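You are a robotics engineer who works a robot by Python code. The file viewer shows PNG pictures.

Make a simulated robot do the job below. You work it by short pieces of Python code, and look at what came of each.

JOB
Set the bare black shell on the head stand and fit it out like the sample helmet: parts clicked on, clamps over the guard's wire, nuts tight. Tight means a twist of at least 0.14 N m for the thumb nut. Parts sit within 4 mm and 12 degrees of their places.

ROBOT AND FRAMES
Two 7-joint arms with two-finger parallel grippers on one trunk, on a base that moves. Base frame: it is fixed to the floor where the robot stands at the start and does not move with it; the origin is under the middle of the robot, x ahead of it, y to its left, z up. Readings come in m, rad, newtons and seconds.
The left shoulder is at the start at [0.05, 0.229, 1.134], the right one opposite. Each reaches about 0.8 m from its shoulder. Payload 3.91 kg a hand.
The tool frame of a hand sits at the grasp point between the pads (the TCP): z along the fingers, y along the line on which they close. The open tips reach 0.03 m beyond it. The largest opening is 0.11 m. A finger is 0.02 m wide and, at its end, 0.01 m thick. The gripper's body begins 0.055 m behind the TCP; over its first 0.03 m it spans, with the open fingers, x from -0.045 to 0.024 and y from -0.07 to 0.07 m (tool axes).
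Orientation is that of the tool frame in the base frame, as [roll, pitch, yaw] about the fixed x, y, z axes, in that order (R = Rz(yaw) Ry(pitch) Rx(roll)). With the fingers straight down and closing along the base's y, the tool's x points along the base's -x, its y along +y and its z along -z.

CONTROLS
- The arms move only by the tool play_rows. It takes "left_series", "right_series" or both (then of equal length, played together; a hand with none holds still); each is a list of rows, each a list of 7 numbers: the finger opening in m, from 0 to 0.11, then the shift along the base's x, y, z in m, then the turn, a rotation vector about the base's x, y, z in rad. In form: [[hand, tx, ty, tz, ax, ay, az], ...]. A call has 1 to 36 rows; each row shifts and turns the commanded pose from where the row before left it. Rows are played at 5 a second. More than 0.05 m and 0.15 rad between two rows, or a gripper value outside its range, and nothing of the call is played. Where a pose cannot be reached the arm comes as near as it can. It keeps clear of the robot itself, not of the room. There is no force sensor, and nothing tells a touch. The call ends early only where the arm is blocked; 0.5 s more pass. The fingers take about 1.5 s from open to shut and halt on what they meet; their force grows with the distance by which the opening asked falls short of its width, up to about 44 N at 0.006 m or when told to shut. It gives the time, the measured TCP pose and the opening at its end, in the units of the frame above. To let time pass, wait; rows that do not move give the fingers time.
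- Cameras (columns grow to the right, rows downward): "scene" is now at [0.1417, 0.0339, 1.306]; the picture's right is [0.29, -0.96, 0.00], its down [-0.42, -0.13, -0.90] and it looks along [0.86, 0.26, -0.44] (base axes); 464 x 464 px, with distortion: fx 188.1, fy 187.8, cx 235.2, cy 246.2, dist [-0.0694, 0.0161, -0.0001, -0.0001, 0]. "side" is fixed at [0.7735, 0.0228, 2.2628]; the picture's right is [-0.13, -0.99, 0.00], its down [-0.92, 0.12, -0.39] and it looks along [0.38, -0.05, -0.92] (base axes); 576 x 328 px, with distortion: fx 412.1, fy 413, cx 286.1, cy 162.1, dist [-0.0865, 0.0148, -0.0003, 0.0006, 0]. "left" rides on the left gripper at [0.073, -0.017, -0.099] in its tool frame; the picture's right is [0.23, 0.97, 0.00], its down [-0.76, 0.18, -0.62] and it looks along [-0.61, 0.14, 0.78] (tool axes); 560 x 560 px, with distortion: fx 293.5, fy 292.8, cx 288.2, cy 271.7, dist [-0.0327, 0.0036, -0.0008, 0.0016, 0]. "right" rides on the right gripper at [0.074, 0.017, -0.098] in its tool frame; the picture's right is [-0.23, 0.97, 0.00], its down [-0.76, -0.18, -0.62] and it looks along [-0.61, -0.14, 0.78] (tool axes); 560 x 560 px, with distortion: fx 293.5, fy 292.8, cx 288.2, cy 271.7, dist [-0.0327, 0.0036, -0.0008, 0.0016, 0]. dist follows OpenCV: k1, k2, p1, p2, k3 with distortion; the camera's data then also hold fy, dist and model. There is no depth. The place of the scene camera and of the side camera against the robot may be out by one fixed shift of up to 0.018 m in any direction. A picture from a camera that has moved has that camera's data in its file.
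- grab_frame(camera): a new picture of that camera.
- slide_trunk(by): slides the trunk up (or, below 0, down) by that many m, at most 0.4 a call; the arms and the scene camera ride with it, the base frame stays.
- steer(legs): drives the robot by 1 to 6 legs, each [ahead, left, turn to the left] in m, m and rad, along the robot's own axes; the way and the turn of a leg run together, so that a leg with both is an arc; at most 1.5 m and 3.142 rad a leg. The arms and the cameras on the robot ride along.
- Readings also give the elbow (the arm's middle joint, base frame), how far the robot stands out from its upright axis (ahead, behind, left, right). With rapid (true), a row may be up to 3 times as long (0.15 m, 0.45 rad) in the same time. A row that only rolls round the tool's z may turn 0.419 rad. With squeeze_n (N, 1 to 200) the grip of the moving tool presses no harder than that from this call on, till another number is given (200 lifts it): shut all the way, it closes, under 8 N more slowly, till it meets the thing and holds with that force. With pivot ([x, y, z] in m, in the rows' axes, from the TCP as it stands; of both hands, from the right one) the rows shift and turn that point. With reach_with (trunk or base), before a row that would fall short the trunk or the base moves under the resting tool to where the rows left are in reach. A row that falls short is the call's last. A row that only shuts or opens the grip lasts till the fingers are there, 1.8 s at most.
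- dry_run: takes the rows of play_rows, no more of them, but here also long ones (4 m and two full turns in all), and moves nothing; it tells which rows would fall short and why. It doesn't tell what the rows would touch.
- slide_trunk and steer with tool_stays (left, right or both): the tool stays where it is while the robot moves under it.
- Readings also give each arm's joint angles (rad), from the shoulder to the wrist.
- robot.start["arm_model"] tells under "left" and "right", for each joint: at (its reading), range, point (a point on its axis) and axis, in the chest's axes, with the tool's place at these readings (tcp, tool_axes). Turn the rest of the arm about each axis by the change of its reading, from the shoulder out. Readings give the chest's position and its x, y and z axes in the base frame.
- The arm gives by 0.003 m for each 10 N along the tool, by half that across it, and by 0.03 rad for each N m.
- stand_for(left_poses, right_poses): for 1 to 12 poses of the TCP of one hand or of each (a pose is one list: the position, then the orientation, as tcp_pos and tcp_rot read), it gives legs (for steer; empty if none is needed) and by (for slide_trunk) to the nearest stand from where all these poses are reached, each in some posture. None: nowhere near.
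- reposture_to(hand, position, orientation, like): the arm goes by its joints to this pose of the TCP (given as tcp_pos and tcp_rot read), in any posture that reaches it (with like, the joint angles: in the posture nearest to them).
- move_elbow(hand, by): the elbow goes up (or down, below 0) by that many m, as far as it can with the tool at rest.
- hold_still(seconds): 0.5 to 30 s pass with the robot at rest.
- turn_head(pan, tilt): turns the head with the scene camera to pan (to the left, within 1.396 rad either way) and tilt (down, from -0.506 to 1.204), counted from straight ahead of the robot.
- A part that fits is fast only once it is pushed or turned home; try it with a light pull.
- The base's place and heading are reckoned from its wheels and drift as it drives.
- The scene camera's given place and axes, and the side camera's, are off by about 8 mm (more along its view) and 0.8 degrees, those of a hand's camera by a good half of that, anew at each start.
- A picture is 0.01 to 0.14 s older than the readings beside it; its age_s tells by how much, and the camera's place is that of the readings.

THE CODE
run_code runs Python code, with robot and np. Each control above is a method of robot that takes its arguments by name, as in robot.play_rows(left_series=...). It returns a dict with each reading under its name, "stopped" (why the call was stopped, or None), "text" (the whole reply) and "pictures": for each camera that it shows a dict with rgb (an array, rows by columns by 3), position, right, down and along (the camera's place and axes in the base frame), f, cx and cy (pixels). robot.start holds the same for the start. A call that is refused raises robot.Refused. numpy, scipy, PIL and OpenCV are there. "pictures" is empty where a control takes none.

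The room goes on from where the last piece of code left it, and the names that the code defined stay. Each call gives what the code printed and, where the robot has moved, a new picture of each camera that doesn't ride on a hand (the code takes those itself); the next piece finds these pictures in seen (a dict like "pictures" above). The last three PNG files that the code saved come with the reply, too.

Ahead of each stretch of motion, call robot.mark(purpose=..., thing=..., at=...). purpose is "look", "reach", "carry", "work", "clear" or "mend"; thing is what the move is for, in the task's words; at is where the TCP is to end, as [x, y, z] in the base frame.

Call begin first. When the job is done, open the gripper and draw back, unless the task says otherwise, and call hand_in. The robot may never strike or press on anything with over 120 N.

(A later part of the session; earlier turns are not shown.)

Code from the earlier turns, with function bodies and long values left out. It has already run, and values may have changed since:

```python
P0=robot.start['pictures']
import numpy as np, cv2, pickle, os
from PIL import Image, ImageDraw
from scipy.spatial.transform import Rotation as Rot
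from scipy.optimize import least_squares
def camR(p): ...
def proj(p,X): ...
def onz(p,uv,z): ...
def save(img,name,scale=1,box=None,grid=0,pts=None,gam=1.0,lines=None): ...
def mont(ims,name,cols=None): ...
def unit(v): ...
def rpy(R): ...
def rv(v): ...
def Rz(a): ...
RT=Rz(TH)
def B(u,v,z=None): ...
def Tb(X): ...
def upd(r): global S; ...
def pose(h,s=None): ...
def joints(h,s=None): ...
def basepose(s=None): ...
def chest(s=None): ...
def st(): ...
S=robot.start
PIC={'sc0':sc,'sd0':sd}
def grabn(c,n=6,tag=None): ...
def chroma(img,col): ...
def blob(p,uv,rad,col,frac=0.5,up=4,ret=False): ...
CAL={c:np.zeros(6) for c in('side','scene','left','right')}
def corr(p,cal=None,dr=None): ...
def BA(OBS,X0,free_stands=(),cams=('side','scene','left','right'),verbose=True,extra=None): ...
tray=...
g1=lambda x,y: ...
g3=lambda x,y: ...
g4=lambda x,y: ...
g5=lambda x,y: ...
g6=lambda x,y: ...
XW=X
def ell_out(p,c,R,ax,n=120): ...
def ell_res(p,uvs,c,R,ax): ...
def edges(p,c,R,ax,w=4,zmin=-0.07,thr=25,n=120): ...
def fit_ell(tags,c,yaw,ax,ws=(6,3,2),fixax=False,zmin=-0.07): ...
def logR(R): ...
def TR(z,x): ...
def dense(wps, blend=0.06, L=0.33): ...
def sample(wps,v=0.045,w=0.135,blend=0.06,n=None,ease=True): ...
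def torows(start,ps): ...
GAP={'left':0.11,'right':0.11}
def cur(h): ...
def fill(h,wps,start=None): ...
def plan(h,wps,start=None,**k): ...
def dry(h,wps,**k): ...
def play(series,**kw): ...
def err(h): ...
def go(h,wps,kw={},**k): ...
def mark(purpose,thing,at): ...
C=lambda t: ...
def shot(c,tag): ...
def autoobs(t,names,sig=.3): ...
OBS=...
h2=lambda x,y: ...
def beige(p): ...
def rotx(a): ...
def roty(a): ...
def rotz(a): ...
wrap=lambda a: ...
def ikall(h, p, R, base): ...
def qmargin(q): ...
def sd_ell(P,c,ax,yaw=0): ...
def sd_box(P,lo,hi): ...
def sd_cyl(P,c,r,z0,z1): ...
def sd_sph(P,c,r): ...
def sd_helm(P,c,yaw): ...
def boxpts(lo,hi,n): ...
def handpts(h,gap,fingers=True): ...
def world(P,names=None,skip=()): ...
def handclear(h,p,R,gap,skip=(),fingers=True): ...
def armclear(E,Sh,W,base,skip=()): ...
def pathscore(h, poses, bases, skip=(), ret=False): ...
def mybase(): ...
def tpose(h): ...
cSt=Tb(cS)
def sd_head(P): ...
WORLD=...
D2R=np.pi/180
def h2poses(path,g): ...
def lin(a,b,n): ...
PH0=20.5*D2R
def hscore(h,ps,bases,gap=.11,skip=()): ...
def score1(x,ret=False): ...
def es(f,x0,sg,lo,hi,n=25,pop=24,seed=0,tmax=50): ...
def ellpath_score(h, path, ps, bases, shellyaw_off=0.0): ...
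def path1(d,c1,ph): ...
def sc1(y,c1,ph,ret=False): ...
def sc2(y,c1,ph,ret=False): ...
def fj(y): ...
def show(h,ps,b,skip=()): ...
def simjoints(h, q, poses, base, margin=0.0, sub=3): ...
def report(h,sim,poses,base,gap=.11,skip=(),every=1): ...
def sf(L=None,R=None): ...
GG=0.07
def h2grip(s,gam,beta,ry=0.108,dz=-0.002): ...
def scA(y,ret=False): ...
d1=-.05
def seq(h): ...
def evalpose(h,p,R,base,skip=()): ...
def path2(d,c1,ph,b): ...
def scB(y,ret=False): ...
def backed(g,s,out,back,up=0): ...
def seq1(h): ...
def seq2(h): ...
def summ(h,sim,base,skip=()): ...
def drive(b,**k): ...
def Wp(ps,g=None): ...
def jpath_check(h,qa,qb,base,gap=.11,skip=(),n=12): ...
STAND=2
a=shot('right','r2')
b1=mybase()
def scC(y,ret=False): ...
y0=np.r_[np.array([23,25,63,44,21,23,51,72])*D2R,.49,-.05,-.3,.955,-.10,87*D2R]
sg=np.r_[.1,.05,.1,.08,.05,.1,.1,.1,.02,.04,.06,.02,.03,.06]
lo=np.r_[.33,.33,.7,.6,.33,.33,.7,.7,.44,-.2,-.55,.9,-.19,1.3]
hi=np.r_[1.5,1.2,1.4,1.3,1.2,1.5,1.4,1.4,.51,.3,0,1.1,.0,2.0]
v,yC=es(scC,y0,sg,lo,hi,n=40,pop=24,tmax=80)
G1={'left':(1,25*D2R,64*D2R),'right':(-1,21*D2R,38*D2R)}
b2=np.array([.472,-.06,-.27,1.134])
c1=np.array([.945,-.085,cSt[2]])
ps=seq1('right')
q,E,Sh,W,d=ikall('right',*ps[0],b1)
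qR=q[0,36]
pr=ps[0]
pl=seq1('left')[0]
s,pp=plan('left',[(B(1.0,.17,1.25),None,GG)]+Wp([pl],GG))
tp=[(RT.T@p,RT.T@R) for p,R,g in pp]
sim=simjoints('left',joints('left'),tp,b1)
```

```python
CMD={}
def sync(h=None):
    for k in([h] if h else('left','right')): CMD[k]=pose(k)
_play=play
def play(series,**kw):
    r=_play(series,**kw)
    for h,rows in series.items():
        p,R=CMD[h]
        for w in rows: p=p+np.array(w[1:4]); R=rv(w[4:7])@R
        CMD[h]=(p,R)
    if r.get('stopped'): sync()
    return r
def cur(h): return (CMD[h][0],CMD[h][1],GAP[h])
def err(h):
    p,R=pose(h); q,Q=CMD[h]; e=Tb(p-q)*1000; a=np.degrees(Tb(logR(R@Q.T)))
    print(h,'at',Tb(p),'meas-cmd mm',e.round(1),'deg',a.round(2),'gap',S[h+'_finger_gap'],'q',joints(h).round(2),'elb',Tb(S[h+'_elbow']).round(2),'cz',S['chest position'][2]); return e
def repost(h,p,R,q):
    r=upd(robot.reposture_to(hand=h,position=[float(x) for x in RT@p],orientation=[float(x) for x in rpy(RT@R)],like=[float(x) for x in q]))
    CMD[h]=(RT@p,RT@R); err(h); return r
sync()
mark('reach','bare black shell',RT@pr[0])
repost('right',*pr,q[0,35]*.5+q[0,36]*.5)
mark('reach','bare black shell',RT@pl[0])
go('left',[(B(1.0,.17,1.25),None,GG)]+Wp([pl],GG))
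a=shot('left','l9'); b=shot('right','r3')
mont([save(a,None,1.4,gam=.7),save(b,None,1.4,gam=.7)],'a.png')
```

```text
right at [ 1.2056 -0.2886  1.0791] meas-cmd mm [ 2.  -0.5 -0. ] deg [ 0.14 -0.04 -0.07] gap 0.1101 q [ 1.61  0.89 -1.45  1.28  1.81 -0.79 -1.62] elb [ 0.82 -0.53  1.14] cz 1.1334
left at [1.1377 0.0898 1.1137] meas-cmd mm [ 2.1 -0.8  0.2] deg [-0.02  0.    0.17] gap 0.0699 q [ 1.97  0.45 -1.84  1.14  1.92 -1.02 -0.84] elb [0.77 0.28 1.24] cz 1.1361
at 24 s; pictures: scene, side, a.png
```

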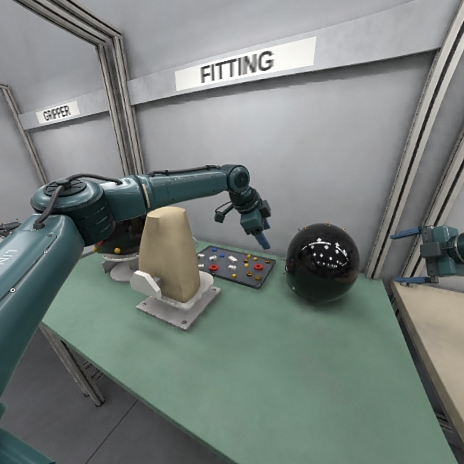

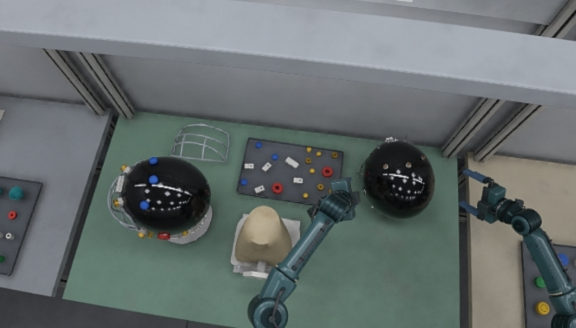

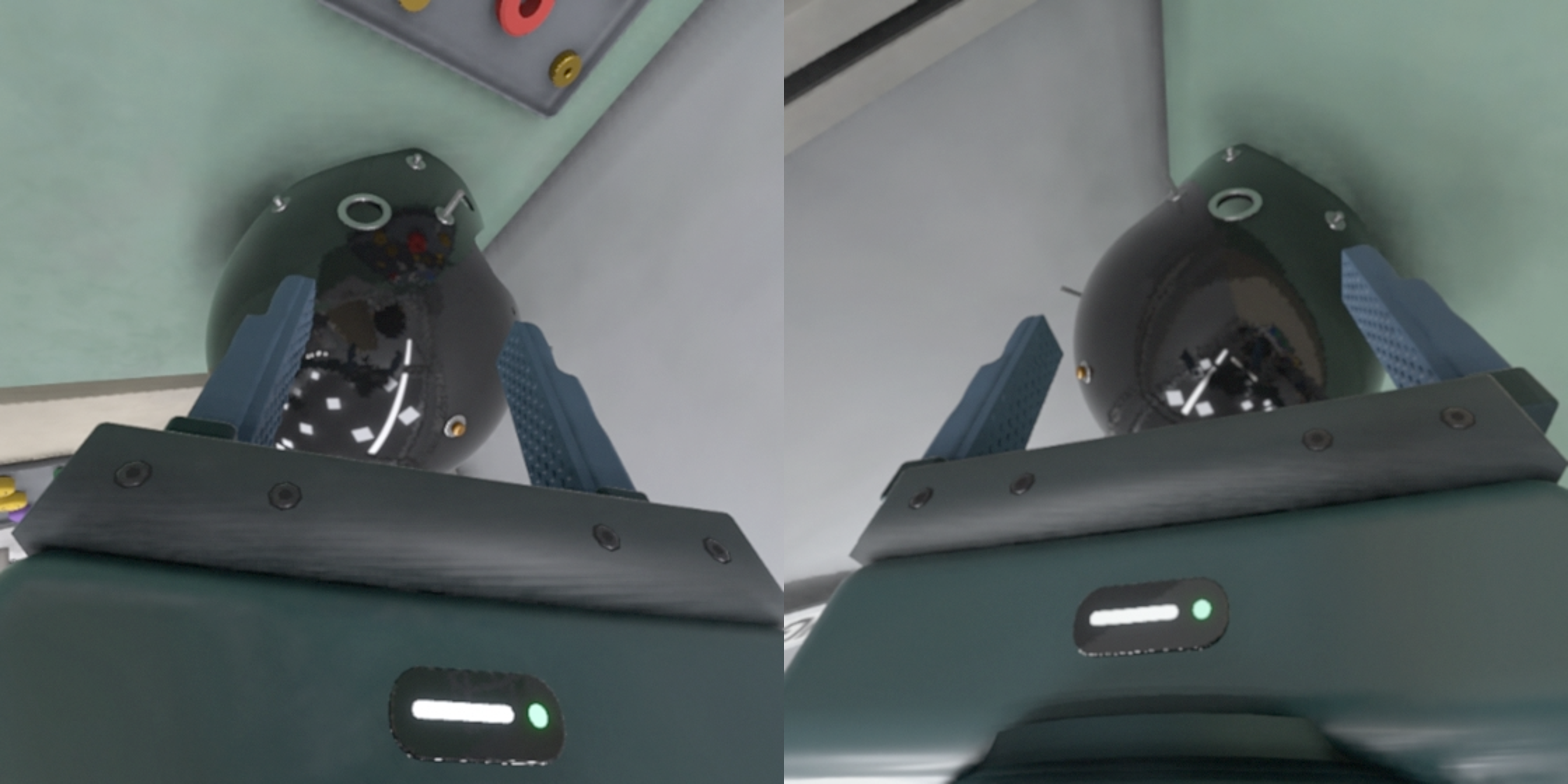

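```python
save(a,'a.png',6,(170,80,400,330),grid=20,gam=.6)
save(b,'b.png',5,(180,80,440,310),grid=20,gam=.6)
```

```text
at 24 s; pictures: a.png, b.png
```

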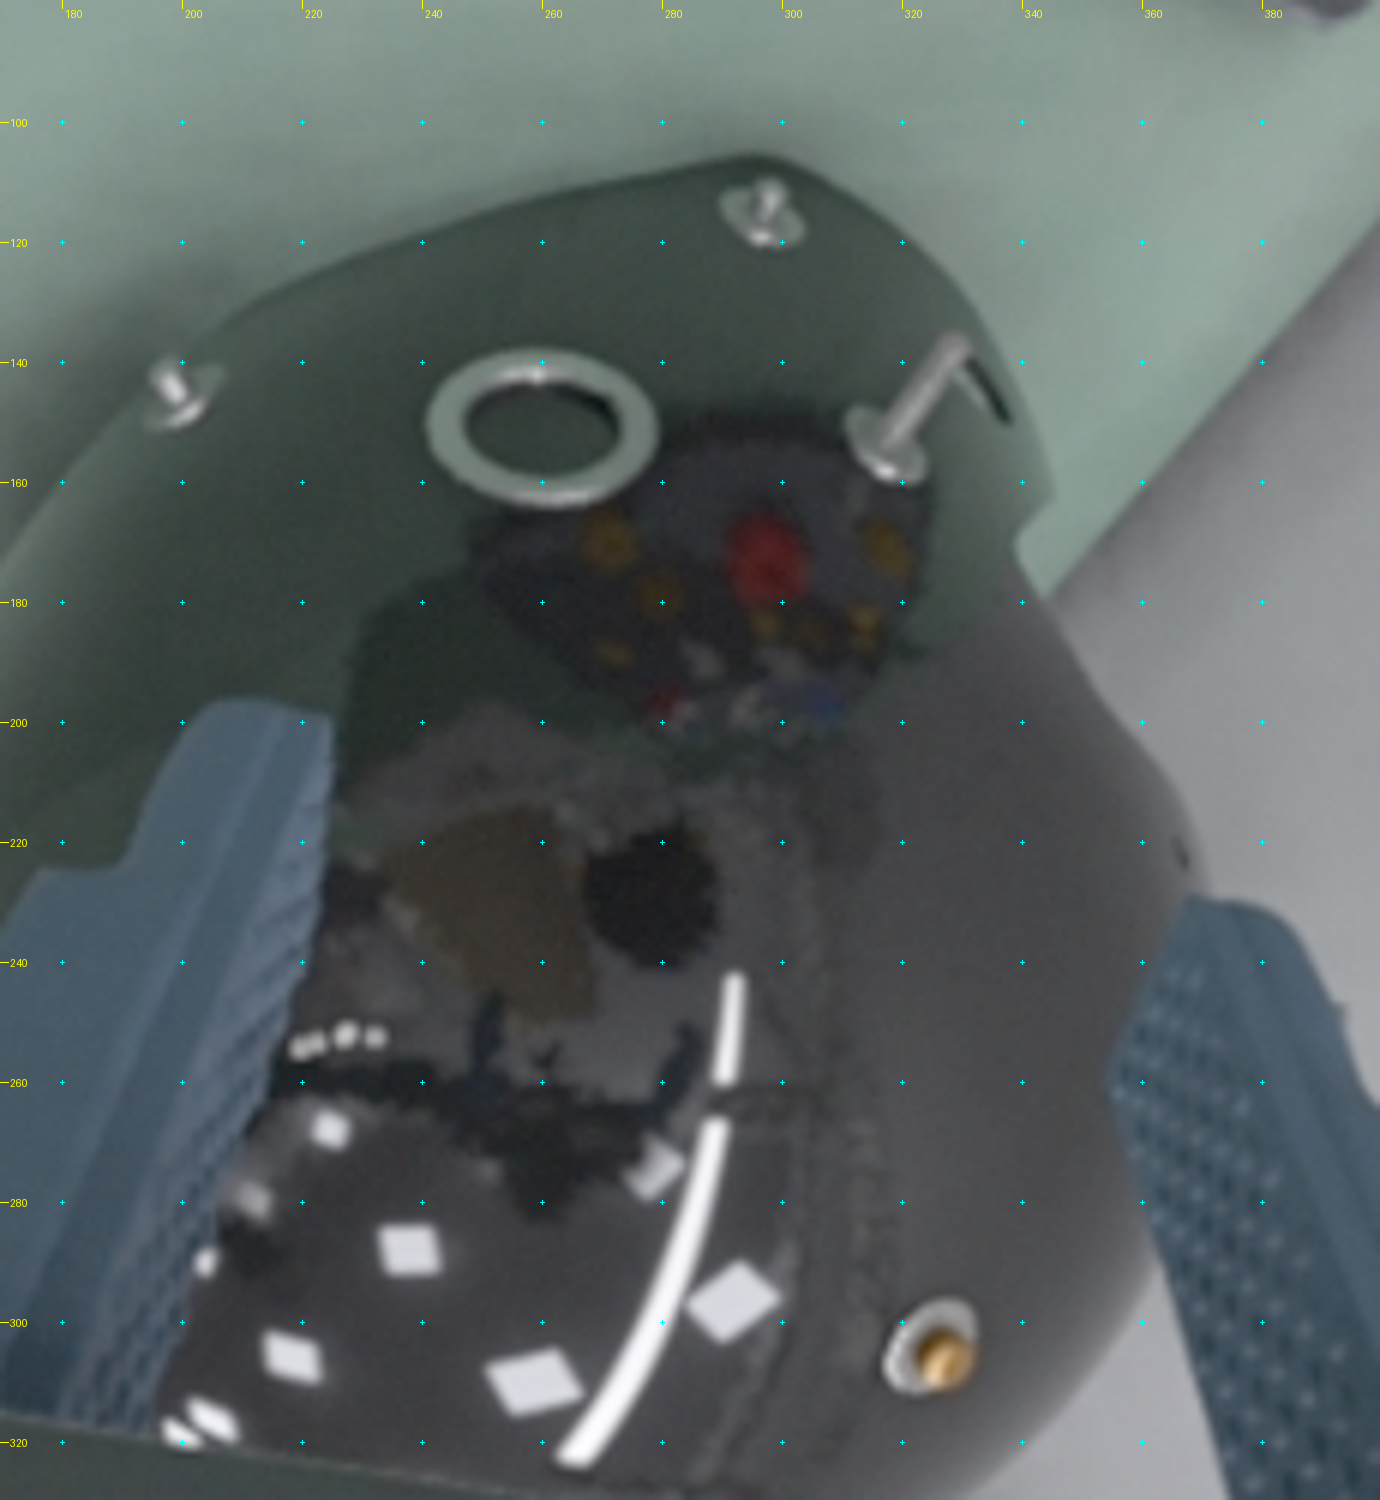

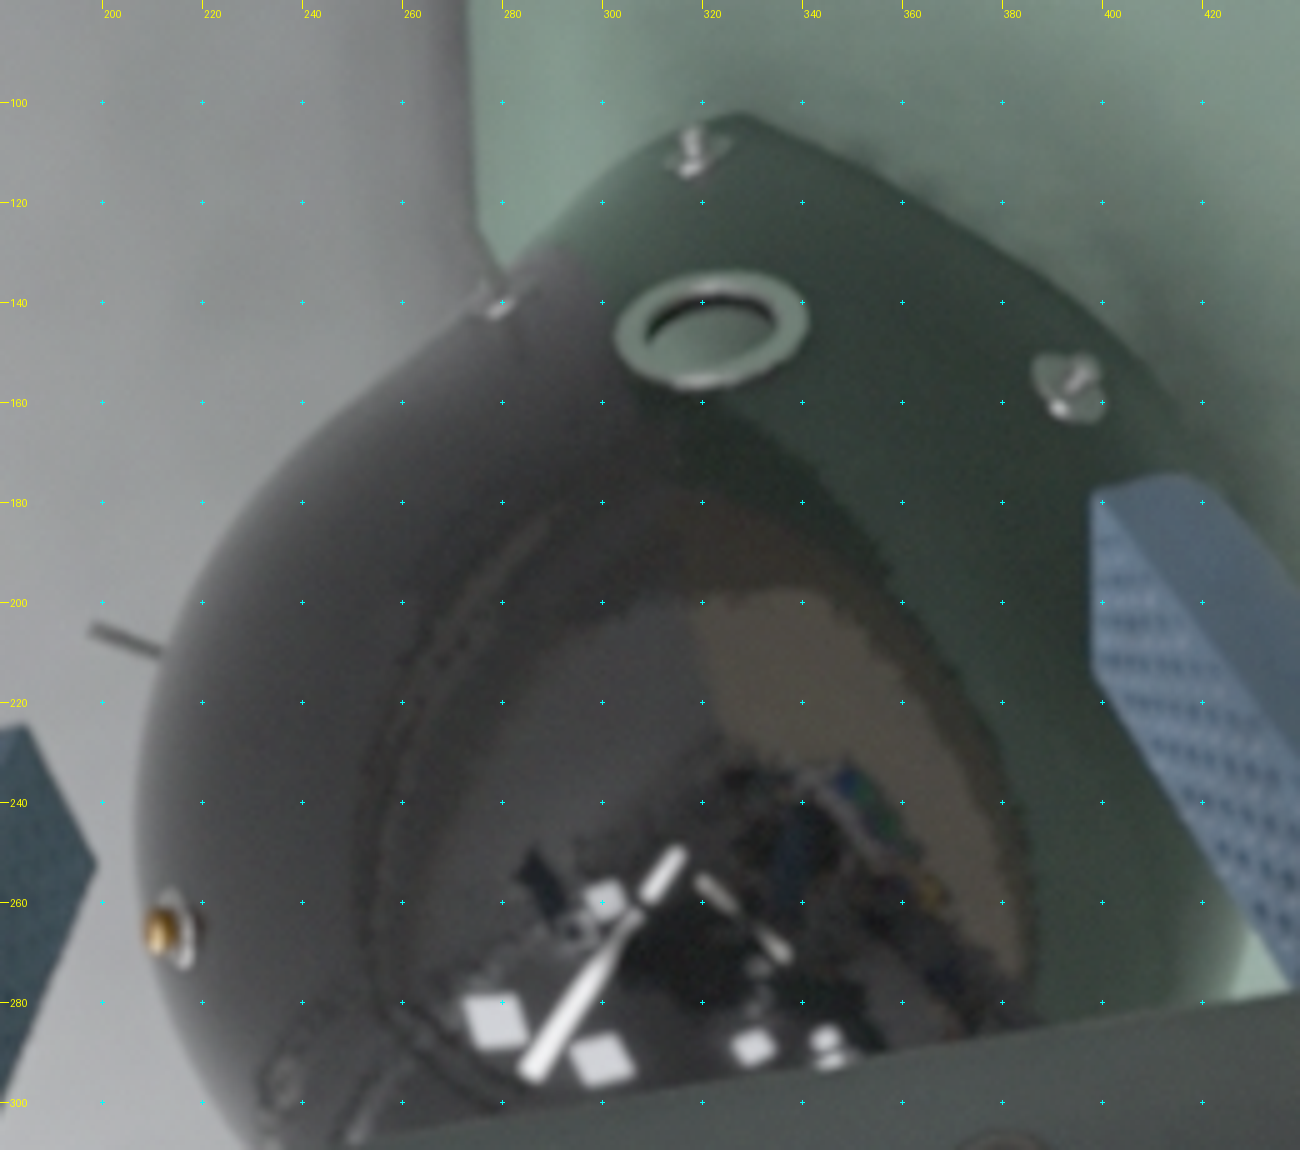

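```python
lib8=r'''
def skew(v): return np.array([[0,-v[2],v[1]],[v[2],0,-v[0]],[-v[1],v[0],0.]])
class G_: pass
if 'PAR' not in globals(): PAR={}; PRI={}; OB=[]
def addpar(k,v,sig,mean=None):
    if k not in PAR: PAR[k]=np.array(v,float)
    if k not in PRI: PRI[k]=(np.array(v if mean is None else mean,float),np.array(sig,float)*np.ones(len(v)))
def setpar(k,v,sig):
    PAR[k]=np.array(v,float); PRI[k]=(np.array(v,float),np.array(sig,float)*np.ones(len(v)))
def campose(t,nuis=True):
    p=PIC[t] if isinstance(t,str) else t; c=PAR['cal',p['cam']].copy()
    if nuis and isinstance(t,str) and ('pic',t) in PAR: c=c+PAR['pic',t]
    R=camR(p); o=np.array(p['position'])+R@c[:3]; R=R@rv(c[3:]); b=None
    if p['cam']!='side' and ('dr',p.get('stand')) in PAR:
        d=PAR['dr',p['stand']]; b=np.r_[DB[p['stand']],0]; Q=Rz(d[2]); o=Q@(o-b)+b+np.r_[d[:2],0]; R=Q@R
    return RT.T@o,RT.T@R,(None if b is None else RT.T@b)
def C(t):
    # calibrated camera, in the bench frame
    o,R,_=campose(t); q=dict(PIC[t] if isinstance(t,str) else t); q.update(position=o,right=R[:,0],down=R[:,1],along=R[:,2]); return q
def CT(h):
    # calibrated hand camera in its tool frame
    o,R=CAMT[h]; c=PAR['cal',h]; q=dict(P0[h]); R2=R@rv(c[3:]); q.update(position=o+R@c[:3],right=R2[:,0],down=R2[:,1],along=R2[:,2]); return q
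OBJ0={}
def objpose(o): v=PAR['obj',o]; return v[:3],rv(v[3:])@OBJ0[o]
def addobj(o,p,R,sig=(.02,.02,.02,.1,.1,.1)): OBJ0[o]=R; setpar(('obj',o),np.r_[p,0,0,0],sig)
def mpoint(n):
    if n[-1] in'+-': s=1 if n[-1]=='+' else -1; M=np.diag([1.,s,1]); k=('m',n[:-1])
    else: M=np.eye(3); k=('m',n)
    return M@PAR[k],k,M
def point(n,jac=False):
    if ':' in n:
        o,m=n.split(':'); x,k,M=mpoint(m); t,R=objpose(o); X=R@x+t
        return (X,{k:R@M,('obj',o):np.c_[np.eye(3),-skew(R@x)]}) if jac else X
    return (PAR['p',n],{('p',n):np.eye(3)}) if jac else PAR['p',n]
def pj(p,Xc):
    k1,k2,p1,p2,k3=p['dist']; x,y=Xc[0]/Xc[2],Xc[1]/Xc[2]; r2=x*x+y*y; f=1+k1*r2+k2*r2*r2; fd=k1+2*k2*r2
    uv=np.array([p['f']*(x*f+2*p1*x*y+p2*(r2+2*x*x))+p['cx'],p['fy']*(y*f+p1*(r2+2*y*y)+2*p2*x*y)+p['cy']])
    D=np.array([[p['f']*(f+2*x*x*fd),p['f']*2*x*y*fd],[p['fy']*2*x*y*fd,p['fy']*(f+2*y*y*fd)]])
    return uv,D@np.array([[1,0,-x],[0,1,-y]])/Xc[2]
def obs(t,n,uv,sig=.5):
    global OB
    p=PIC[t]; OB[:]=[o for o in OB if not(o[0]==t and o[1]==n)]
    if p['cam']!='side' and not n.startswith('T:'):
        addpar(('pic',t),np.zeros(6),[.0009]*3+[.002]*3)
        if p['stand'] not in DB: DB[p['stand']]=np.array(p['S']['robot x, y, heading'][:2])
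        if p['stand']!=1:
            prev=[k[1] for k in PAR if k[0]=='dr']; d0=np.zeros(3)
            if prev and ('dr',p['stand']) not in PAR: d0=drift_at(max(prev),DB[p['stand']])
            addpar(('dr',p['stand']),d0,[.012,.012,.015])
    OB.append((t,n,np.array(uv,float),sig))
def drift_at(s,xy):
    d=PAR['dr',s]; e=xy-DB[s]; return np.r_[d[:2]+Rz(d[2])[:2,:2]@e-e,d[2]]
def resid(o,cp):
    t,n,uv,sig=o; p=PIC[t]; J={}
    if n.startswith('T:'):
        # finger corner: T:fx+y+  (x side, y side)
        sx,sy=[1 if c=='+' else -1 for c in n[2:4]]; f=PAR['fing',0]; X=np.array([sx*f[0],sy*(p['S'][p['cam']+'_finger_gap']/2+f[1]),f[2]])
        q=CT(p['cam']); R=camR(q); Xc=R.T@(X-q['position']); u,D=pj(p,Xc)
        return u-uv,{('cal',p['cam']):np.c_[-D,D@skew(Xc)],('fing',0):D@R.T@np.diag([sx,sy,1.])}
    if t not in cp: cp[t]=campose(t)
    oo,R,b=cp[t]; X,JX=point(n,True); Xc=R.T@(X-oo); u,D=pj(p,Xc); Jc=np.c_[-D,D@skew(Xc)]; DX=D@R.T
    J['cal',p['cam']]=Jc
    if ('pic',t) in PAR: J['pic',t]=Jc
    if b is not None: J['dr',p['stand']]=-DX@np.c_[RT.T[:,:2],np.cross([0,0,1.],X-b)]
    for k,v in JX.items(): J[k]=DX@v
    return u-uv,J
EXTRA=[]
def solve(it=5,show=None,fixed=lambda k:False,only=None):
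    global COV,IDX
    O=[o for o in OB if only is None or o[0] in only]
    for _ in range(it):
        cp={}; RS=[resid(o,cp) for o in O]; EX=[f() for f in EXTRA] if only is None else []
        keys=sorted({k for r,J in RS+EX for k in J if not fixed(k)},key=str); IDX={};n=0
        for k in keys: IDX[k]=slice(n,n+len(PAR[k])); n+=len(PAR[k])
        H=np.zeros((n,n));g=np.zeros(n)
        for (r,J),sg in list(zip(RS,[o[3] for o in O]))+[(e,1.) for e in EX]:
            w=1/sg**2/np.sqrt(1+(r@r)/sg**2/6); ks=[k for k in J if k in IDX]
            if not ks: continue
            ii=np.concatenate([np.arange(IDX[k].start,IDX[k].stop) for k in ks]); Jm=np.concatenate([J[k] for k in ks],1)
            H[np.ix_(ii,ii)]+=w*Jm.T@Jm; g[ii]+=w*Jm.T@r
        for k in keys:
            m,s=PRI[k]; i=np.arange(IDX[k].start,IDX[k].stop); H[i,i]+=1/s**2; g[i]+=(PAR[k]-m)/s**2
        dx=-np.linalg.solve(H,g)
        for k in keys: PAR[k]=PAR[k]+dx[IDX[k]]
    COV=np.linalg.inv(H); cp={}; by={}
    for o in O: by.setdefault(o[0],[]).append((o[1],resid(o,cp)[0]))
    for t,v in by.items():
        if show is None or t in show:
            e=np.array([x[1] for x in v]); nn=np.linalg.norm(e,axis=1); j=nn.argmax()
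            print(t,len(v),'rms %.2f'%np.sqrt((nn**2).mean()),'worst',v[j][0],e[j].round(1),'| nuis',(PAR['pic',t][:3]*1e3).round(1) if ('pic',t) in PAR else '',np.degrees(PAR['pic',t][3:]).round(2) if ('pic',t) in PAR else '')
def sdv(k): return np.sqrt(np.diag(COV)[IDX[k]])
def showcal():
    for c in('side','scene','left','right'):
        k=('cal',c)
        if k in IDX: print(c,(PAR[k][:3]*1e3).round(1),np.degrees(PAR[k][3:]).round(2),'sd',(sdv(k)[:3]*1e3).round(1),np.degrees(sdv(k)[3:]).round(2))
def toR(p,R=None,stand=None):
    # bench frame -> the robot's reckoned base frame at this stand
    s=STAND if stand is None else stand; p=RT@np.array(p,float); Q=np.eye(3)
    if ('dr',s) in PAR:
        d=PAR['dr',s]; b=np.r_[DB[s],0]; Q=Rz(d[2]); p=Q.T@(p-b-np.r_[d[:2],0])+b
    return p if R is None else (p,Q.T@RT@R)
def toW(p,R,stand=None):
    s=STAND if stand is None else stand; Q=np.eye(3)
    if ('dr',s) in PAR:
        d=PAR['dr',s]; b=np.r_[DB[s],0]; Q=Rz(d[2]); p=Q@(p-b)+b+np.r_[d[:2],0]
    return RT.T@p,RT.T@Q@R
def Wp(ps,g=None): return [toR(p,R)+(g,) for p,R in ps]
def tpose(h): return toW(*CMD[h])
def mybase():
    b=basepose(); p,R=toW(np.array([b[0],b[1],0]),Rz(b[2])); return np.array([p[0],p[1],np.arctan2(R[1,0],R[0,0]),S['chest position'][2]])
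'''
open('lib8.py','w').write(lib8); exec(lib8)
DB={}
CAMT={}
for h in('left','right'):
    os_=[];Rs=[]
    for t,p in PIC.items():
        if p['cam']==h: pp,RR=pose(h,p['S']); os_.append(RR.T@(p['position']-pp)); Rs.append(RR.T@camR(p))
    CAMT[h]=(np.mean(os_,0),Rot.from_matrix(np.array(Rs)).mean().as_matrix()); print(h,np.array(os_).round(4)*1000, [np.degrees(np.linalg.norm(logR(R@CAMT[h][1].T))).round(2) for R in Rs])
```

```text
left [[ 72.9 -15.8 -99. ]
 [ 73.3 -16.5 -97.6]
 [ 73.3 -15.  -98.5]
 [ 73.6 -17.  -99.3]
 [ 74.5 -16.1 -98.9]
 [ 74.5 -16.1 -99. ]
 [ 74.1 -15.9 -99.5]
 [ 73.1 -16.9 -98.7]
 [ 75.7 -15.2 -99.6]] [np.float64(0.17), np.float64(0.04), np.float64(0.09), np.float64(0.16), np.float64(0.08), np.float64(0.07), np.float64(0.18), np.float64(0.09), np.float64(0.13)]
right [[ 73.5  17.3 -99.2]
 [ 72.4  15.7 -99.2]
 [ 72.1  18.6 -97.9]] [np.float64(0.1), np.float64(0.11), np.float64(0.14)]
at 24 s; pictures: none, as the robot has not moved
```

```python
def mountR(sg):
    al=unit([-.607,sg*.1405,.7822]); r=unit([sg*.229,.9734,0]); r=unit(r-al*(r@al)); return np.c_[r,np.cross(al,r),al]
for h in CAMT: print(np.degrees(logR(CAMT[h][1]@mountR(1 if h=='left' else -1).T)))
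CAMT={'left':(np.array([.0735,-.0167,-.0987]),mountR(1)),'right':(np.array([.0735,.0167,-.0987]),mountR(-1))}
PAR.clear();PRI.clear();OB.clear()
for c,s in(('side',[.013]*3+[.012]*3),('scene',[.013]*3+[.012]*3),('left',[.004]*3+[.007]*3),('right',[.004]*3+[.007]*3)): addpar(('cal',c),CAL[c],s,np.zeros(6))
addpar(('fing',0),[.01,0,.03],[.0006,.0005,.0006])
addobj('H0',cSt,Rz(PH0),(.02,.02,.02,.03,.03,.1))
MP={'ear':(0,.1095,-.042),'snB':(-.048,.084,-.081),'snBt':(-.05,.09,-.083),'snF':(.055,.092,-.092),'snFt':(.058,.099,-.093),'bS':(.053,.10,-.032),'bSt':(.065,.122,-.034),
'bT':(.097,.052,.057),'bTt':(.115,.064,.069),'v0':(.002,0,.127),'v0t':(.002,0,.132),'vS':(.02,.060,.105),'vSt':(.02,.063,.11)}
for k,v in MP.items(): addpar(('m',k),v,[.02,1e-5 if v[1]==0 else .02,.02])
PRI['m','ear']=(np.array([0,.1095,-.042]),np.array([.0001,.01,.0001]))
ren={'sV0':'H0:v0t','sVL':'H0:vSt+','sVR':'H0:vSt-','sSnapB':'H0:snB+','sEar':'H0:ear+'}
for t,n,uv,sg in OBS:
    if n in ren: obs(t,ren[n],uv,.8)
    else: addpar(('p',n),Tb(XW[n]),[.05]*3); obs(t,n,uv,sg*(2 if n[0]=='m' else 1.3))
z=lambda box,s:(lambda x,y:(box[0]+(x+.5)/s-.5,box[1]+(y+.5)/s-.5))
f=z((170,80),6)
for n,xy in{'ear+':(542.5,427),'snB+':(185,398),'snBt+':(166,372),'snF+':(762,217),'snFt+':(771,190),'bS+':(886,445),'bSt+':(954,346),'vS+':(931,1346),'vSt+':(946,1361)}.items(): obs('l9','H0:'+n,f(*xy),.5)
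for n,xy in{'+-':(331,716),'++':(1190,897),'-+':(1106,1080)}.items(): obs('l9','T:'+n,f(*xy),1.)
f=z((180,80),5)
for n,xy in{'ear-':(712,330),'snB-':(1069,388),'snBt-':(1088,366),'snF-':(697,155),'snFt-':(692,133),'bS-':(492,300),'bSt-':(477,228),'bTt-':(93,629),'vS-':(176,930),'vSt-':(152,931)}.items(): obs('r3','H0:'+n,f(*xy),.6 if n[:2]!='bS' else 1.5)
for n,xy in{'++':(1090,493),'-+':(1092,672),'+-':(26,724),'--':(98,866)}.items(): obs('r3','T:'+n,f(*xy),1.)
obs('sc1','H0:bSt+',(280,258.8),.7); obs('sc1','H0:bTt+',(295.8,227.6),.7); obs('sd1','H0:bTt-',(406.2,134.5),.8); obs('sd1','H0:bT+',(378.4,146.6),.8)
obs('sc1','H0:snFt+',(284.3,273),.8); obs('sd1','H0:snF+',(361.2,173.7),.8)
def trayobs(t,names,sig=.4,verbose=False):
    p=C(t)
    for n in names:
        X=PAR['p',n]; uv=proj(p,X); d=np.linalg.norm(X-p['position']); c=blob(p,uv,tray[n][2]*p['f']/d,tray[n][1]); obs(t,n,c,sig)
        if verbose: print(n,(c-uv).round(1),end=' ')
for n in('B3','C3'): addpar(('p',n),Tb(XW[n]),[.05,.05,.003]); obs('sd1',n,blob(PIC['sd1'],tray[n][0],3,tray[n][1]),.4)
solve(3,show=[])
trayobs('sc5',['B1','B2','R1','R2','Y1','Y2','Y3','Y4','N1','N3','N4','C4','BU','C2'],verbose=True)
solve(3,show=[])
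save(PIC['sc5'],'a.png',6,(120,200,370,340),grid=20)
mont([save(PIC[t],None,2.3,(0,0,560,330),pts=[proj(C(t),PAR['p',n]) for n in list(tray)+['baseFR','baseBR','screwFR']]) for t in('l8','r2')],'b.png',1)
```

```text
[-0.0686 -0.0048  0.0551]
[ 0.113   0.0202 -0.0689]
B1 [0.  0.2] B2 [-0.2  0.1] R1 [-0.1 -0.1] R2 [-0.2  0.2] Y1 [-0.2  0.2] Y2 [-0.1  0. ] Y3 [-0.5 -1.6] Y4 [-0.4  0.3] N1 [0.  0.2] N3 [-0.4  0.2] N4 [-0.5  0.3] C4 [-0.3  0.1] BU [-0.2  0.1] C2 [0.1 0. ]
at 24 s; pictures: a.png, b.png
```

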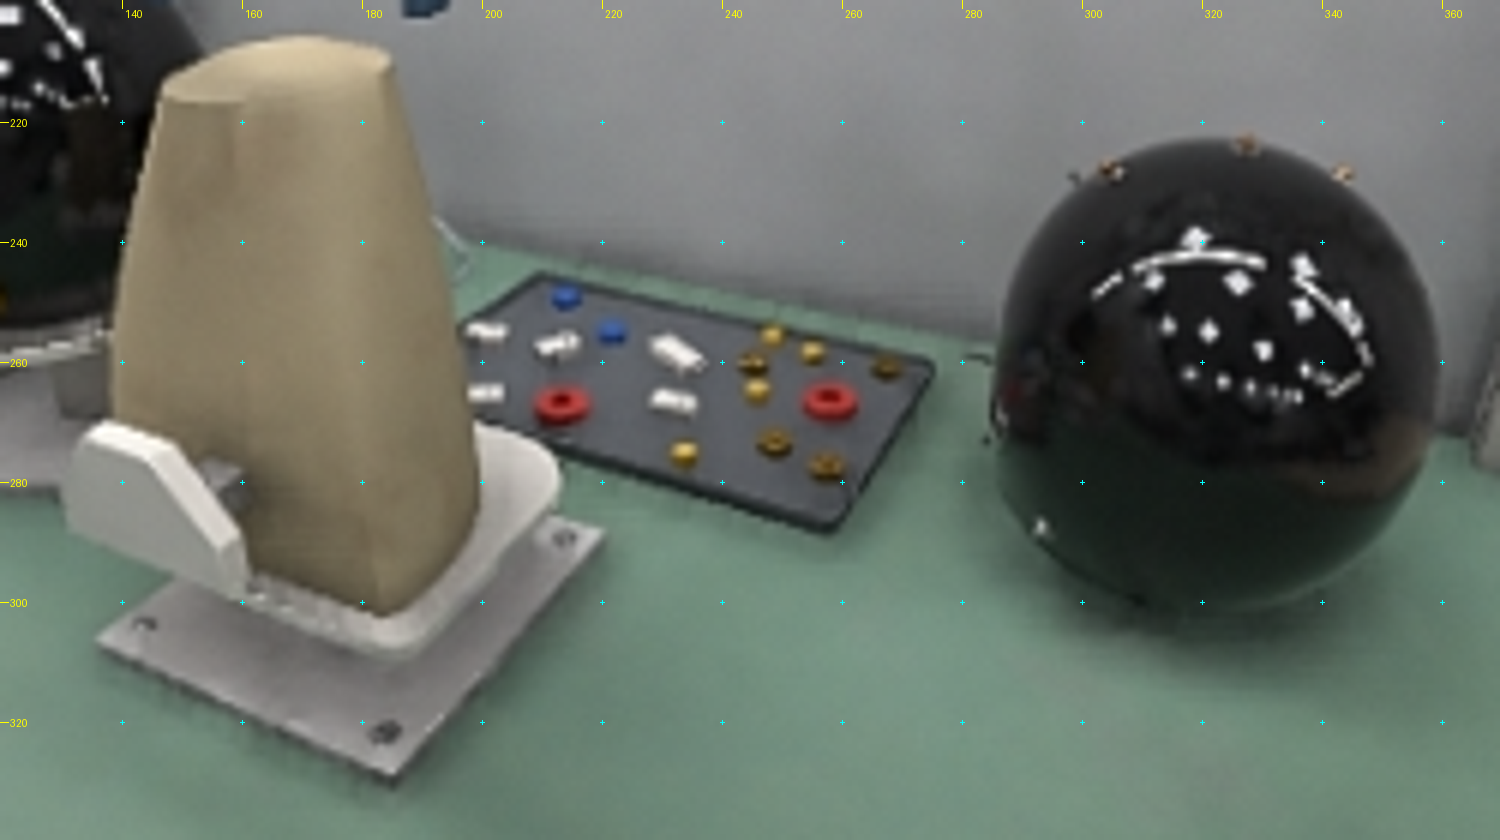

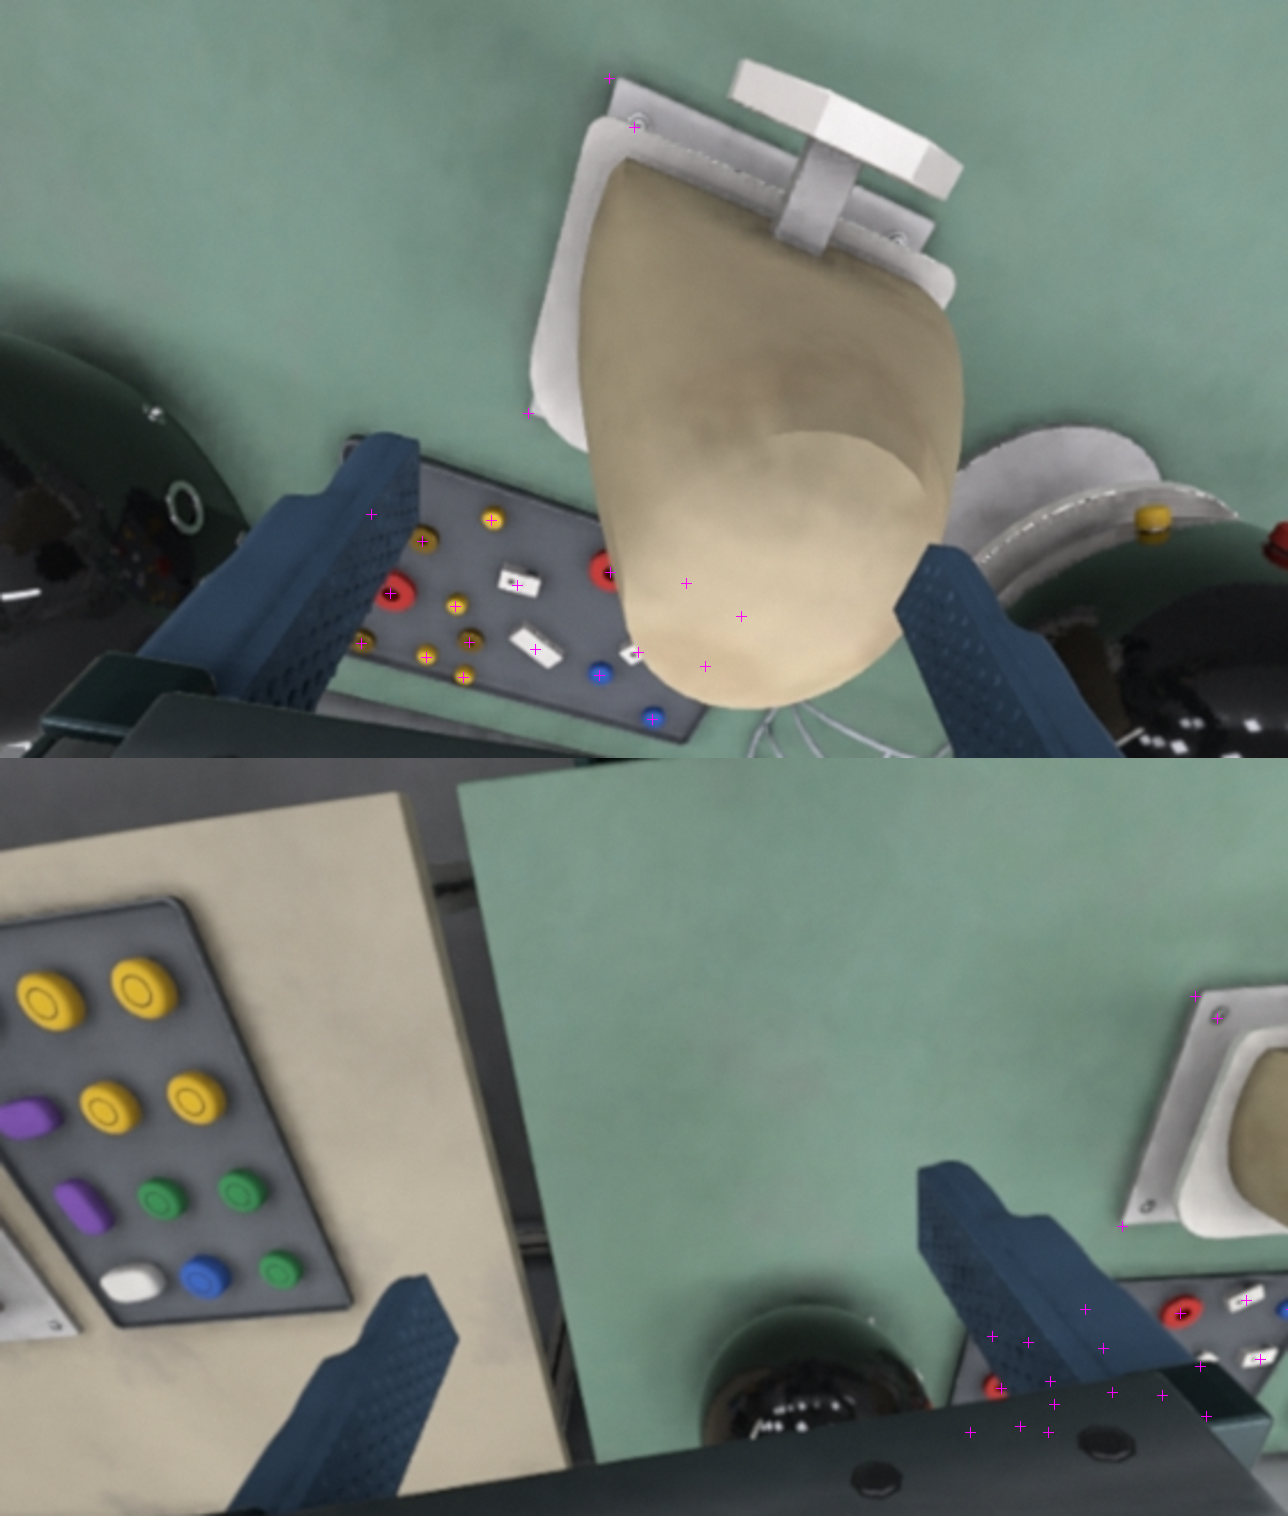

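```python
OB[:]=[o for o in OB if not(o[1].startswith('base')) and not(o[0]=='sc5' and o[1]=='Y3') and not (o[1]=='N2' and o[0]=='sc1')]
addpar(('p','screwFL'),[.915,.405,.889],[.05]*3); addpar(('p','screwBR'),[1.077,.243,.889],[.05]*3)
f=z((120,200),6)
for n,xy in{'screwFR':(385,732),'screwFL':(145,623),'screwBR':(565,539),'H0:v0t':(1246,143),'H0:vSt+':(1109,168),'H0:vSt-':(1343,172),'H0:snB+':(1041,526),'H0:bSt+':(964,356),'H0:snFt+':(986,441)}.items(): obs('sc5',n,f(*xy),.6)
obs('sc1','screwFL',g3(658,1009),.5); obs('sc1','screwBR',g3(1174,843),.5); obs('l2','screwFL',h2(367,557),.6)
f=z((0,0),2.3)
for n,xy in{'screwFR':(638,122),'screwFL':(899,239),'H0:ear+':(184,508),'H0:snB+':(155,413),'restFL':(931,143),'restFR':(831,90),'restBR':(816,136),'restBL':(914,184),'mYB':(1152,518)}.items(): obs('l8',n,f(*xy),.7)
trayobs('l8',['B1','B2','Y1','Y2','Y3','Y4','N2','C4','BU'])
for n,xy in{'screwFR':(1219,1015-758),'screwBR':(1148,1206-758),'H0:snB+':(872,1320-758)}.items(): obs('r2',n,f(*xy),.7)
trayobs('r2',['R1','C3','C2'])
solve(4,show=[])
trayobs('l9',['N1'],1.0)
solve(5); showcal(); print('drift',PAR['dr',2],PAR['dr',0],'fing',PAR['fing',0])
t,R=objpose('H0'); print(t,np.degrees(rpy(R)),sdv(('obj','H0')))
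for k in MP:
    if ('m',k) in IDX: print(k,(PAR['m',k]*1e3).round(1),(sdv(('m',k))*1e3).round(1))
for n in('screwFR','screwFL','screwBR','restFL','restFR','restBR','B1','Y4','R1'): print(n,PAR['p',n])
cS2,axS2,E=None,None,None
```

```text
sd1 38 rms 0.94 worst H0:snF+ [-2.   5.2] | nuis  
sc1 36 rms 0.32 worst H0:bSt+ [0.8 0.1] | nuis [ 0.1  0.2 -0. ] [-0.01 -0.01 -0.04]
l1 24 rms 0.41 worst mYB [-0.5 -1.2] | nuis [0.  0.3 0.3] [ 0.05 -0.02  0.02]
sc0 9 rms 0.29 worst H0:vSt+ [-0.2 -0.5] | nuis [ 0. -0.  0.] [ 0.    0.01 -0.01]
l2 20 rms 0.49 worst restBL [0.9 0.8] | nuis [ 0.6  0.5 -0.7] [-0.1   0.   -0.02]
l3 14 rms 0.22 worst mYB [-0.5  0.1] | nuis [-0.6 -0.6  0.2] [ 0.08 -0.08 -0.02]
l9 13 rms 0.27 worst H0:snB+ [-0.5 -0.2] | nuis [-0.2 -0.4 -0.6] [ 0.05 -0.03  0.03]
r3 14 rms 1.42 worst H0:bSt- [-3.2 -4. ] | nuis [ 0.  -0.1  0.1] [0.01 0.01 0.  ]
sc5 22 rms 0.30 worst screwFL [-0.7  0.1] | nuis [-0.2 -0.2 -0. ] [ 0.03 -0.02  0.05]
l8 18 rms 0.54 worst screwFR [0.3 1. ] | nuis [-0.7 -0.   0.6] [-0.07  0.06 -0.02]
r2 6 rms 2.27 worst C2 [-1.4  5.1] | nuis [-0.3  0.2 -0.4] [-0.03 -0.02  0.02]
side [-10.1  -1.4  -2.7] [-0.33  0.14 -0.25] sd [5.9 6.1 3.9] [0.26 0.25 0.21]
scene [-6.   1.  -8.3] [ 0.61 -0.71 -0.15] sd [2.3 2.5 1.8] [0.21 0.2  0.19]
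left [-2.  -1.1  1.1] [-0.03 -0.47 -0.04] sd [0.6 0.7 1.4] [0.16 0.16 0.16]
right [-0.6  5.5 -6.4] [-0.37  0.01 -0.02] sd [0.6 0.7 1.2] [0.19 0.16 0.16]
drift [ 0.     -0.0003  0.0062] [ 0.0062 -0.0012 -0.0003] fing [0.0097 0.0003 0.03  ]
[ 1.2489 -0.0761  0.9959] [-0.0179  0.111  21.4077] [0.0018 0.0015 0.0015 0.0102 0.0245 0.0046]
ear [ -0.  109.6 -42. ] [0.1 1.3 0.1]
snB [-49.4  88.4 -82.1] [1.4 1.2 1.9]
snBt [-51.   90.7 -85.9] [1.5 1.7 2.3]
snF [ 60.3  97.6 -96.4] [2.2 1.8 2.6]
snFt [ 61.  102.5 -96.9] [2.1 1.6 2.4]
bS [ 56.9 103.9 -32.8] [2.2 3.  3.2]
bSt [ 67.4 117.9 -37.9] [1.7 1.9 2.7]
bT [102.6  46.6  61.1] [ 7.5  6.8 17.8]
bTt [120.2  54.4  67.4] [3.7 1.7 3.4]
v0t [  0.5  -0.  129.1] [5.  0.  2.1]
vS [ 19.4  60.  104. ] [4.  2.  1.4]
vSt [ 19.4  63.7 107.8] [4.  0.9 1.4]
screwFR [0.9119 0.2426 0.8925]
screwFL [0.9109 0.4063 0.8928]
screwBR [1.0769 0.2437 0.8896]
restFL [0.8726 0.345  1.0519]
restFR [0.8725 0.3047 1.0532]
restBR [0.8861 0.3058 1.0522]
B1 [1.3567 0.4133 0.8874]
Y4 [1.1873 0.2191 0.8888]
R1 [1.2011 0.321  0.8911]
at 24 s; pictures: none, as the robot has not moved
```

```python
OB[:]=[o for o in OB if (o[0],o[1]) not in(('sd1','H0:snF+'),('r3','H0:bSt-'),('r2','C2'))]
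solve(3,show=[])
cSt,RS0=objpose('H0'); PH0=rpy(RS0)[2]; c1[2]=cSt[2]; b1=mybase(); print(cSt,PH0,b1)
def sd_helm(P,c,yaw):
    Q=P-c; up=sd_ell(P,c,np.array([.1298,.1125,.1265]),yaw); lo=np.maximum(sd_ell(P,c,np.array([.1298,.1125,.165]),yaw),-.118-Q[...,2]); return np.where(Q[...,2]>0,up,lo)
def h2fit(h,G,d):
    # grip with both finger tips just on the shell (shell at yaw -d in the grip frame)
    s=G[0]
    def f(x):
        p,R=h2grip(*G,ry=x[0],dz=x[1]); P=p+np.array([[-.01,GG/2,.03],[-.01,-GG/2,.03]])@R.T; return np.r_[sd_helm(P,np.zeros(3),-d)*1000,x[1]*30]
    x=least_squares(f,[.108,0]).x; print(h,x,f(x)); return h2grip(*G,ry=x[0],dz=x[1])
g1={h:h2fit(h,G1[h],d1) for h in G1}
def both(W,v=.045,w=.135,blend=.06,kw={},dry_=False,ease=True):
    pl={h:fill(h,W[h]) for h in W}; n=max(len(sample(pl[h],v,w,blend,ease=ease)) for h in W)
    ser={h+'':torows(pl[h][0],sample(pl[h],v,w,blend,n=n,ease=ease)) for h in W}
    if dry_: print(robot.dry_run(**{h+'_series':ser[h] for h in ser})['text']); return
    r=play(ser,**kw)
    for h in W: err(h)
    return r
A0=[(cSt,PH0+d1)]
W={h:Wp(h2poses(A0,backed(g1[h],G1[h][0],.012,0.)),GG) for h in g1}
mark('reach','bare black shell',W['right'][0][0])
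both(W,v=.035)
a=shot('left','l10'); b=shot('right','r4')
mont([save(a,None,1.4,gam=.7),save(b,None,1.4,gam=.7)],'a.png')
```

```text
[ 1.2491 -0.0766  0.9963] 0.3735462195850174 [ 0.5054 -0.1097  0.1356  1.1361]
left [0.1084 0.0022] [-0.0112  0.0112  0.067 ]
right [ 0.1089 -0.0053] [-0.0161  0.0162 -0.1588]
left at [1.1949 0.051  1.0195] meas-cmd mm [-0.1 -0.   0.4] deg [-0.08 -0.   -0.24] gap 0.0699 q [ 1.74  0.22 -1.84  0.8   1.91 -0.91 -0.96] elb [0.82 0.21 1.18] cz 1.1361
right at [ 1.274  -0.2193  1.004 ] meas-cmd mm [-0.4  1.6 -2. ] deg [0.12 0.08 0.12] gap 0.0703 q [ 1.46  0.51 -1.38  0.79  1.87 -0.73 -1.87] elb [ 0.88 -0.43  1.11] cz 1.1361
at 26 s; pictures: scene, side, a.png
```

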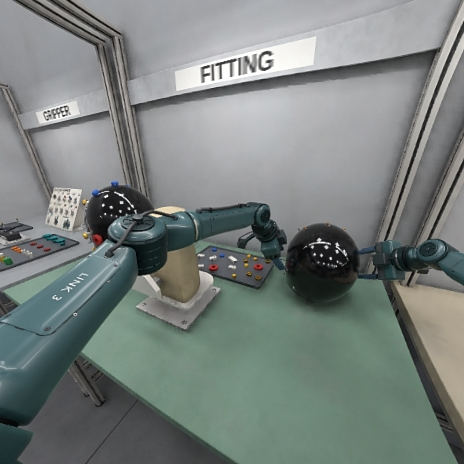

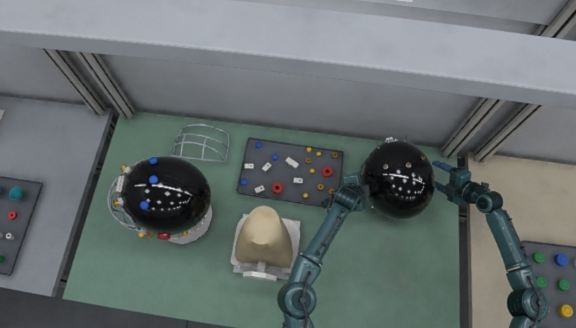

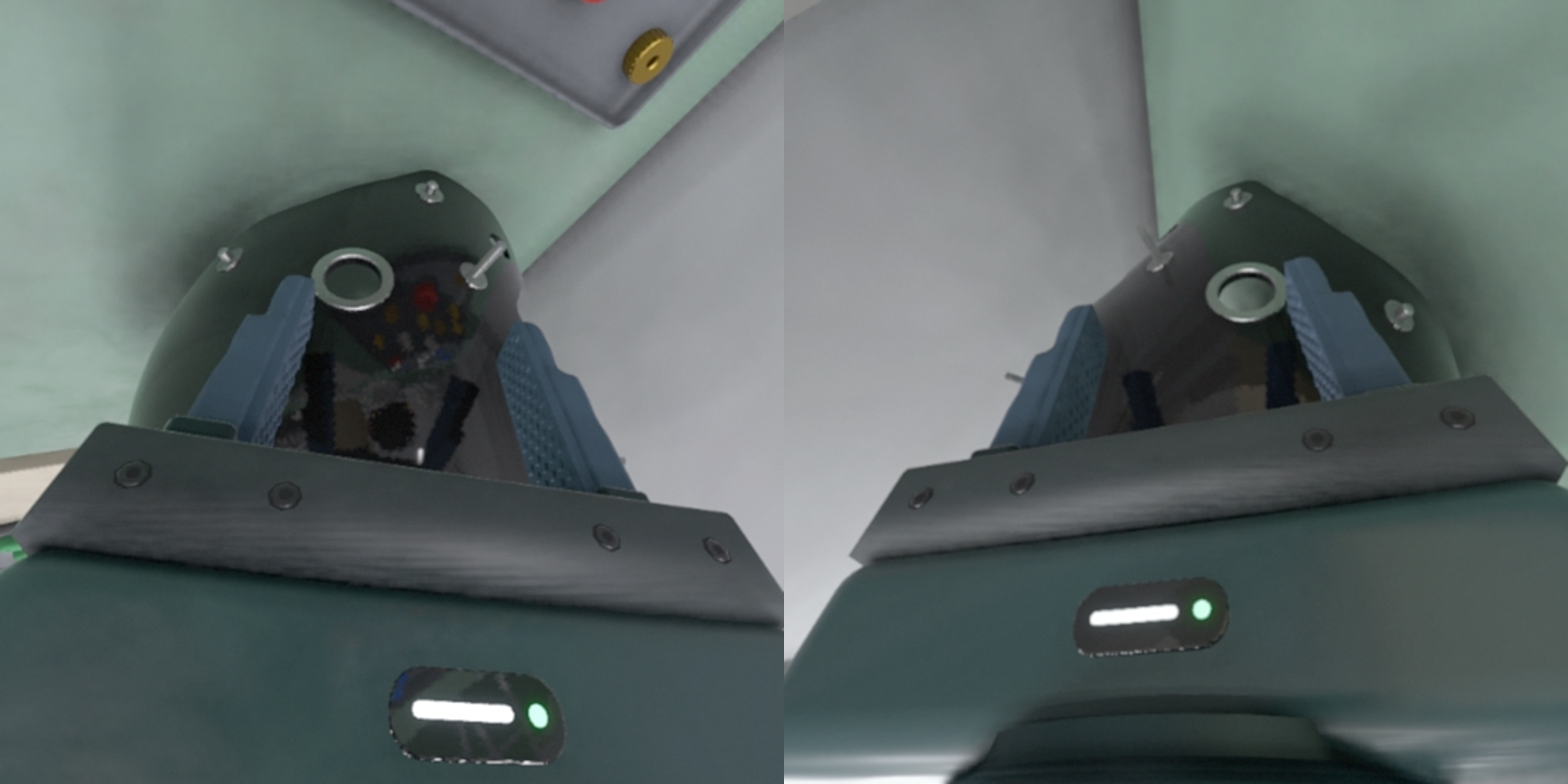

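```python
def crops(t,names,half=22,scale=7,gam=.6,name='a.png',cols=5,size=None):
    p=C(t); ims=[]; info={}
    for n in names:
        uv=proj(p,point(n)); box=(int(uv[0])-half,int(uv[1])-half,int(uv[0])+half,int(uv[1])+half)
        extra=[proj(p,point(m)) for m in(n,n[:-1]+'t'+n[-1] if n[-1] in'+-' else n+'t') if ':' in m and ('m',m.split(':')[1].rstrip('+-')) in PAR] or [uv]
        im=save(p,None,scale,box,grid=10,gam=gam,pts=extra); ImageDraw.Draw(im).text((5,im.height-14),t+' '+n+' '+str([tuple(np.round(e,1).tolist()) for e in extra]),fill=(255,255,255)); ims.append(im)
    return ims
mont(crops('l10',['H0:ear+','H0:snB+','H0:snF+','H0:bS+'],half=32,scale=6)+crops('r4',['H0:ear-','H0:snB-','H0:snF-','H0:bS-'],half=32,scale=6),'a.png',4)
```

```text
at 26 s; pictures: a.png
```

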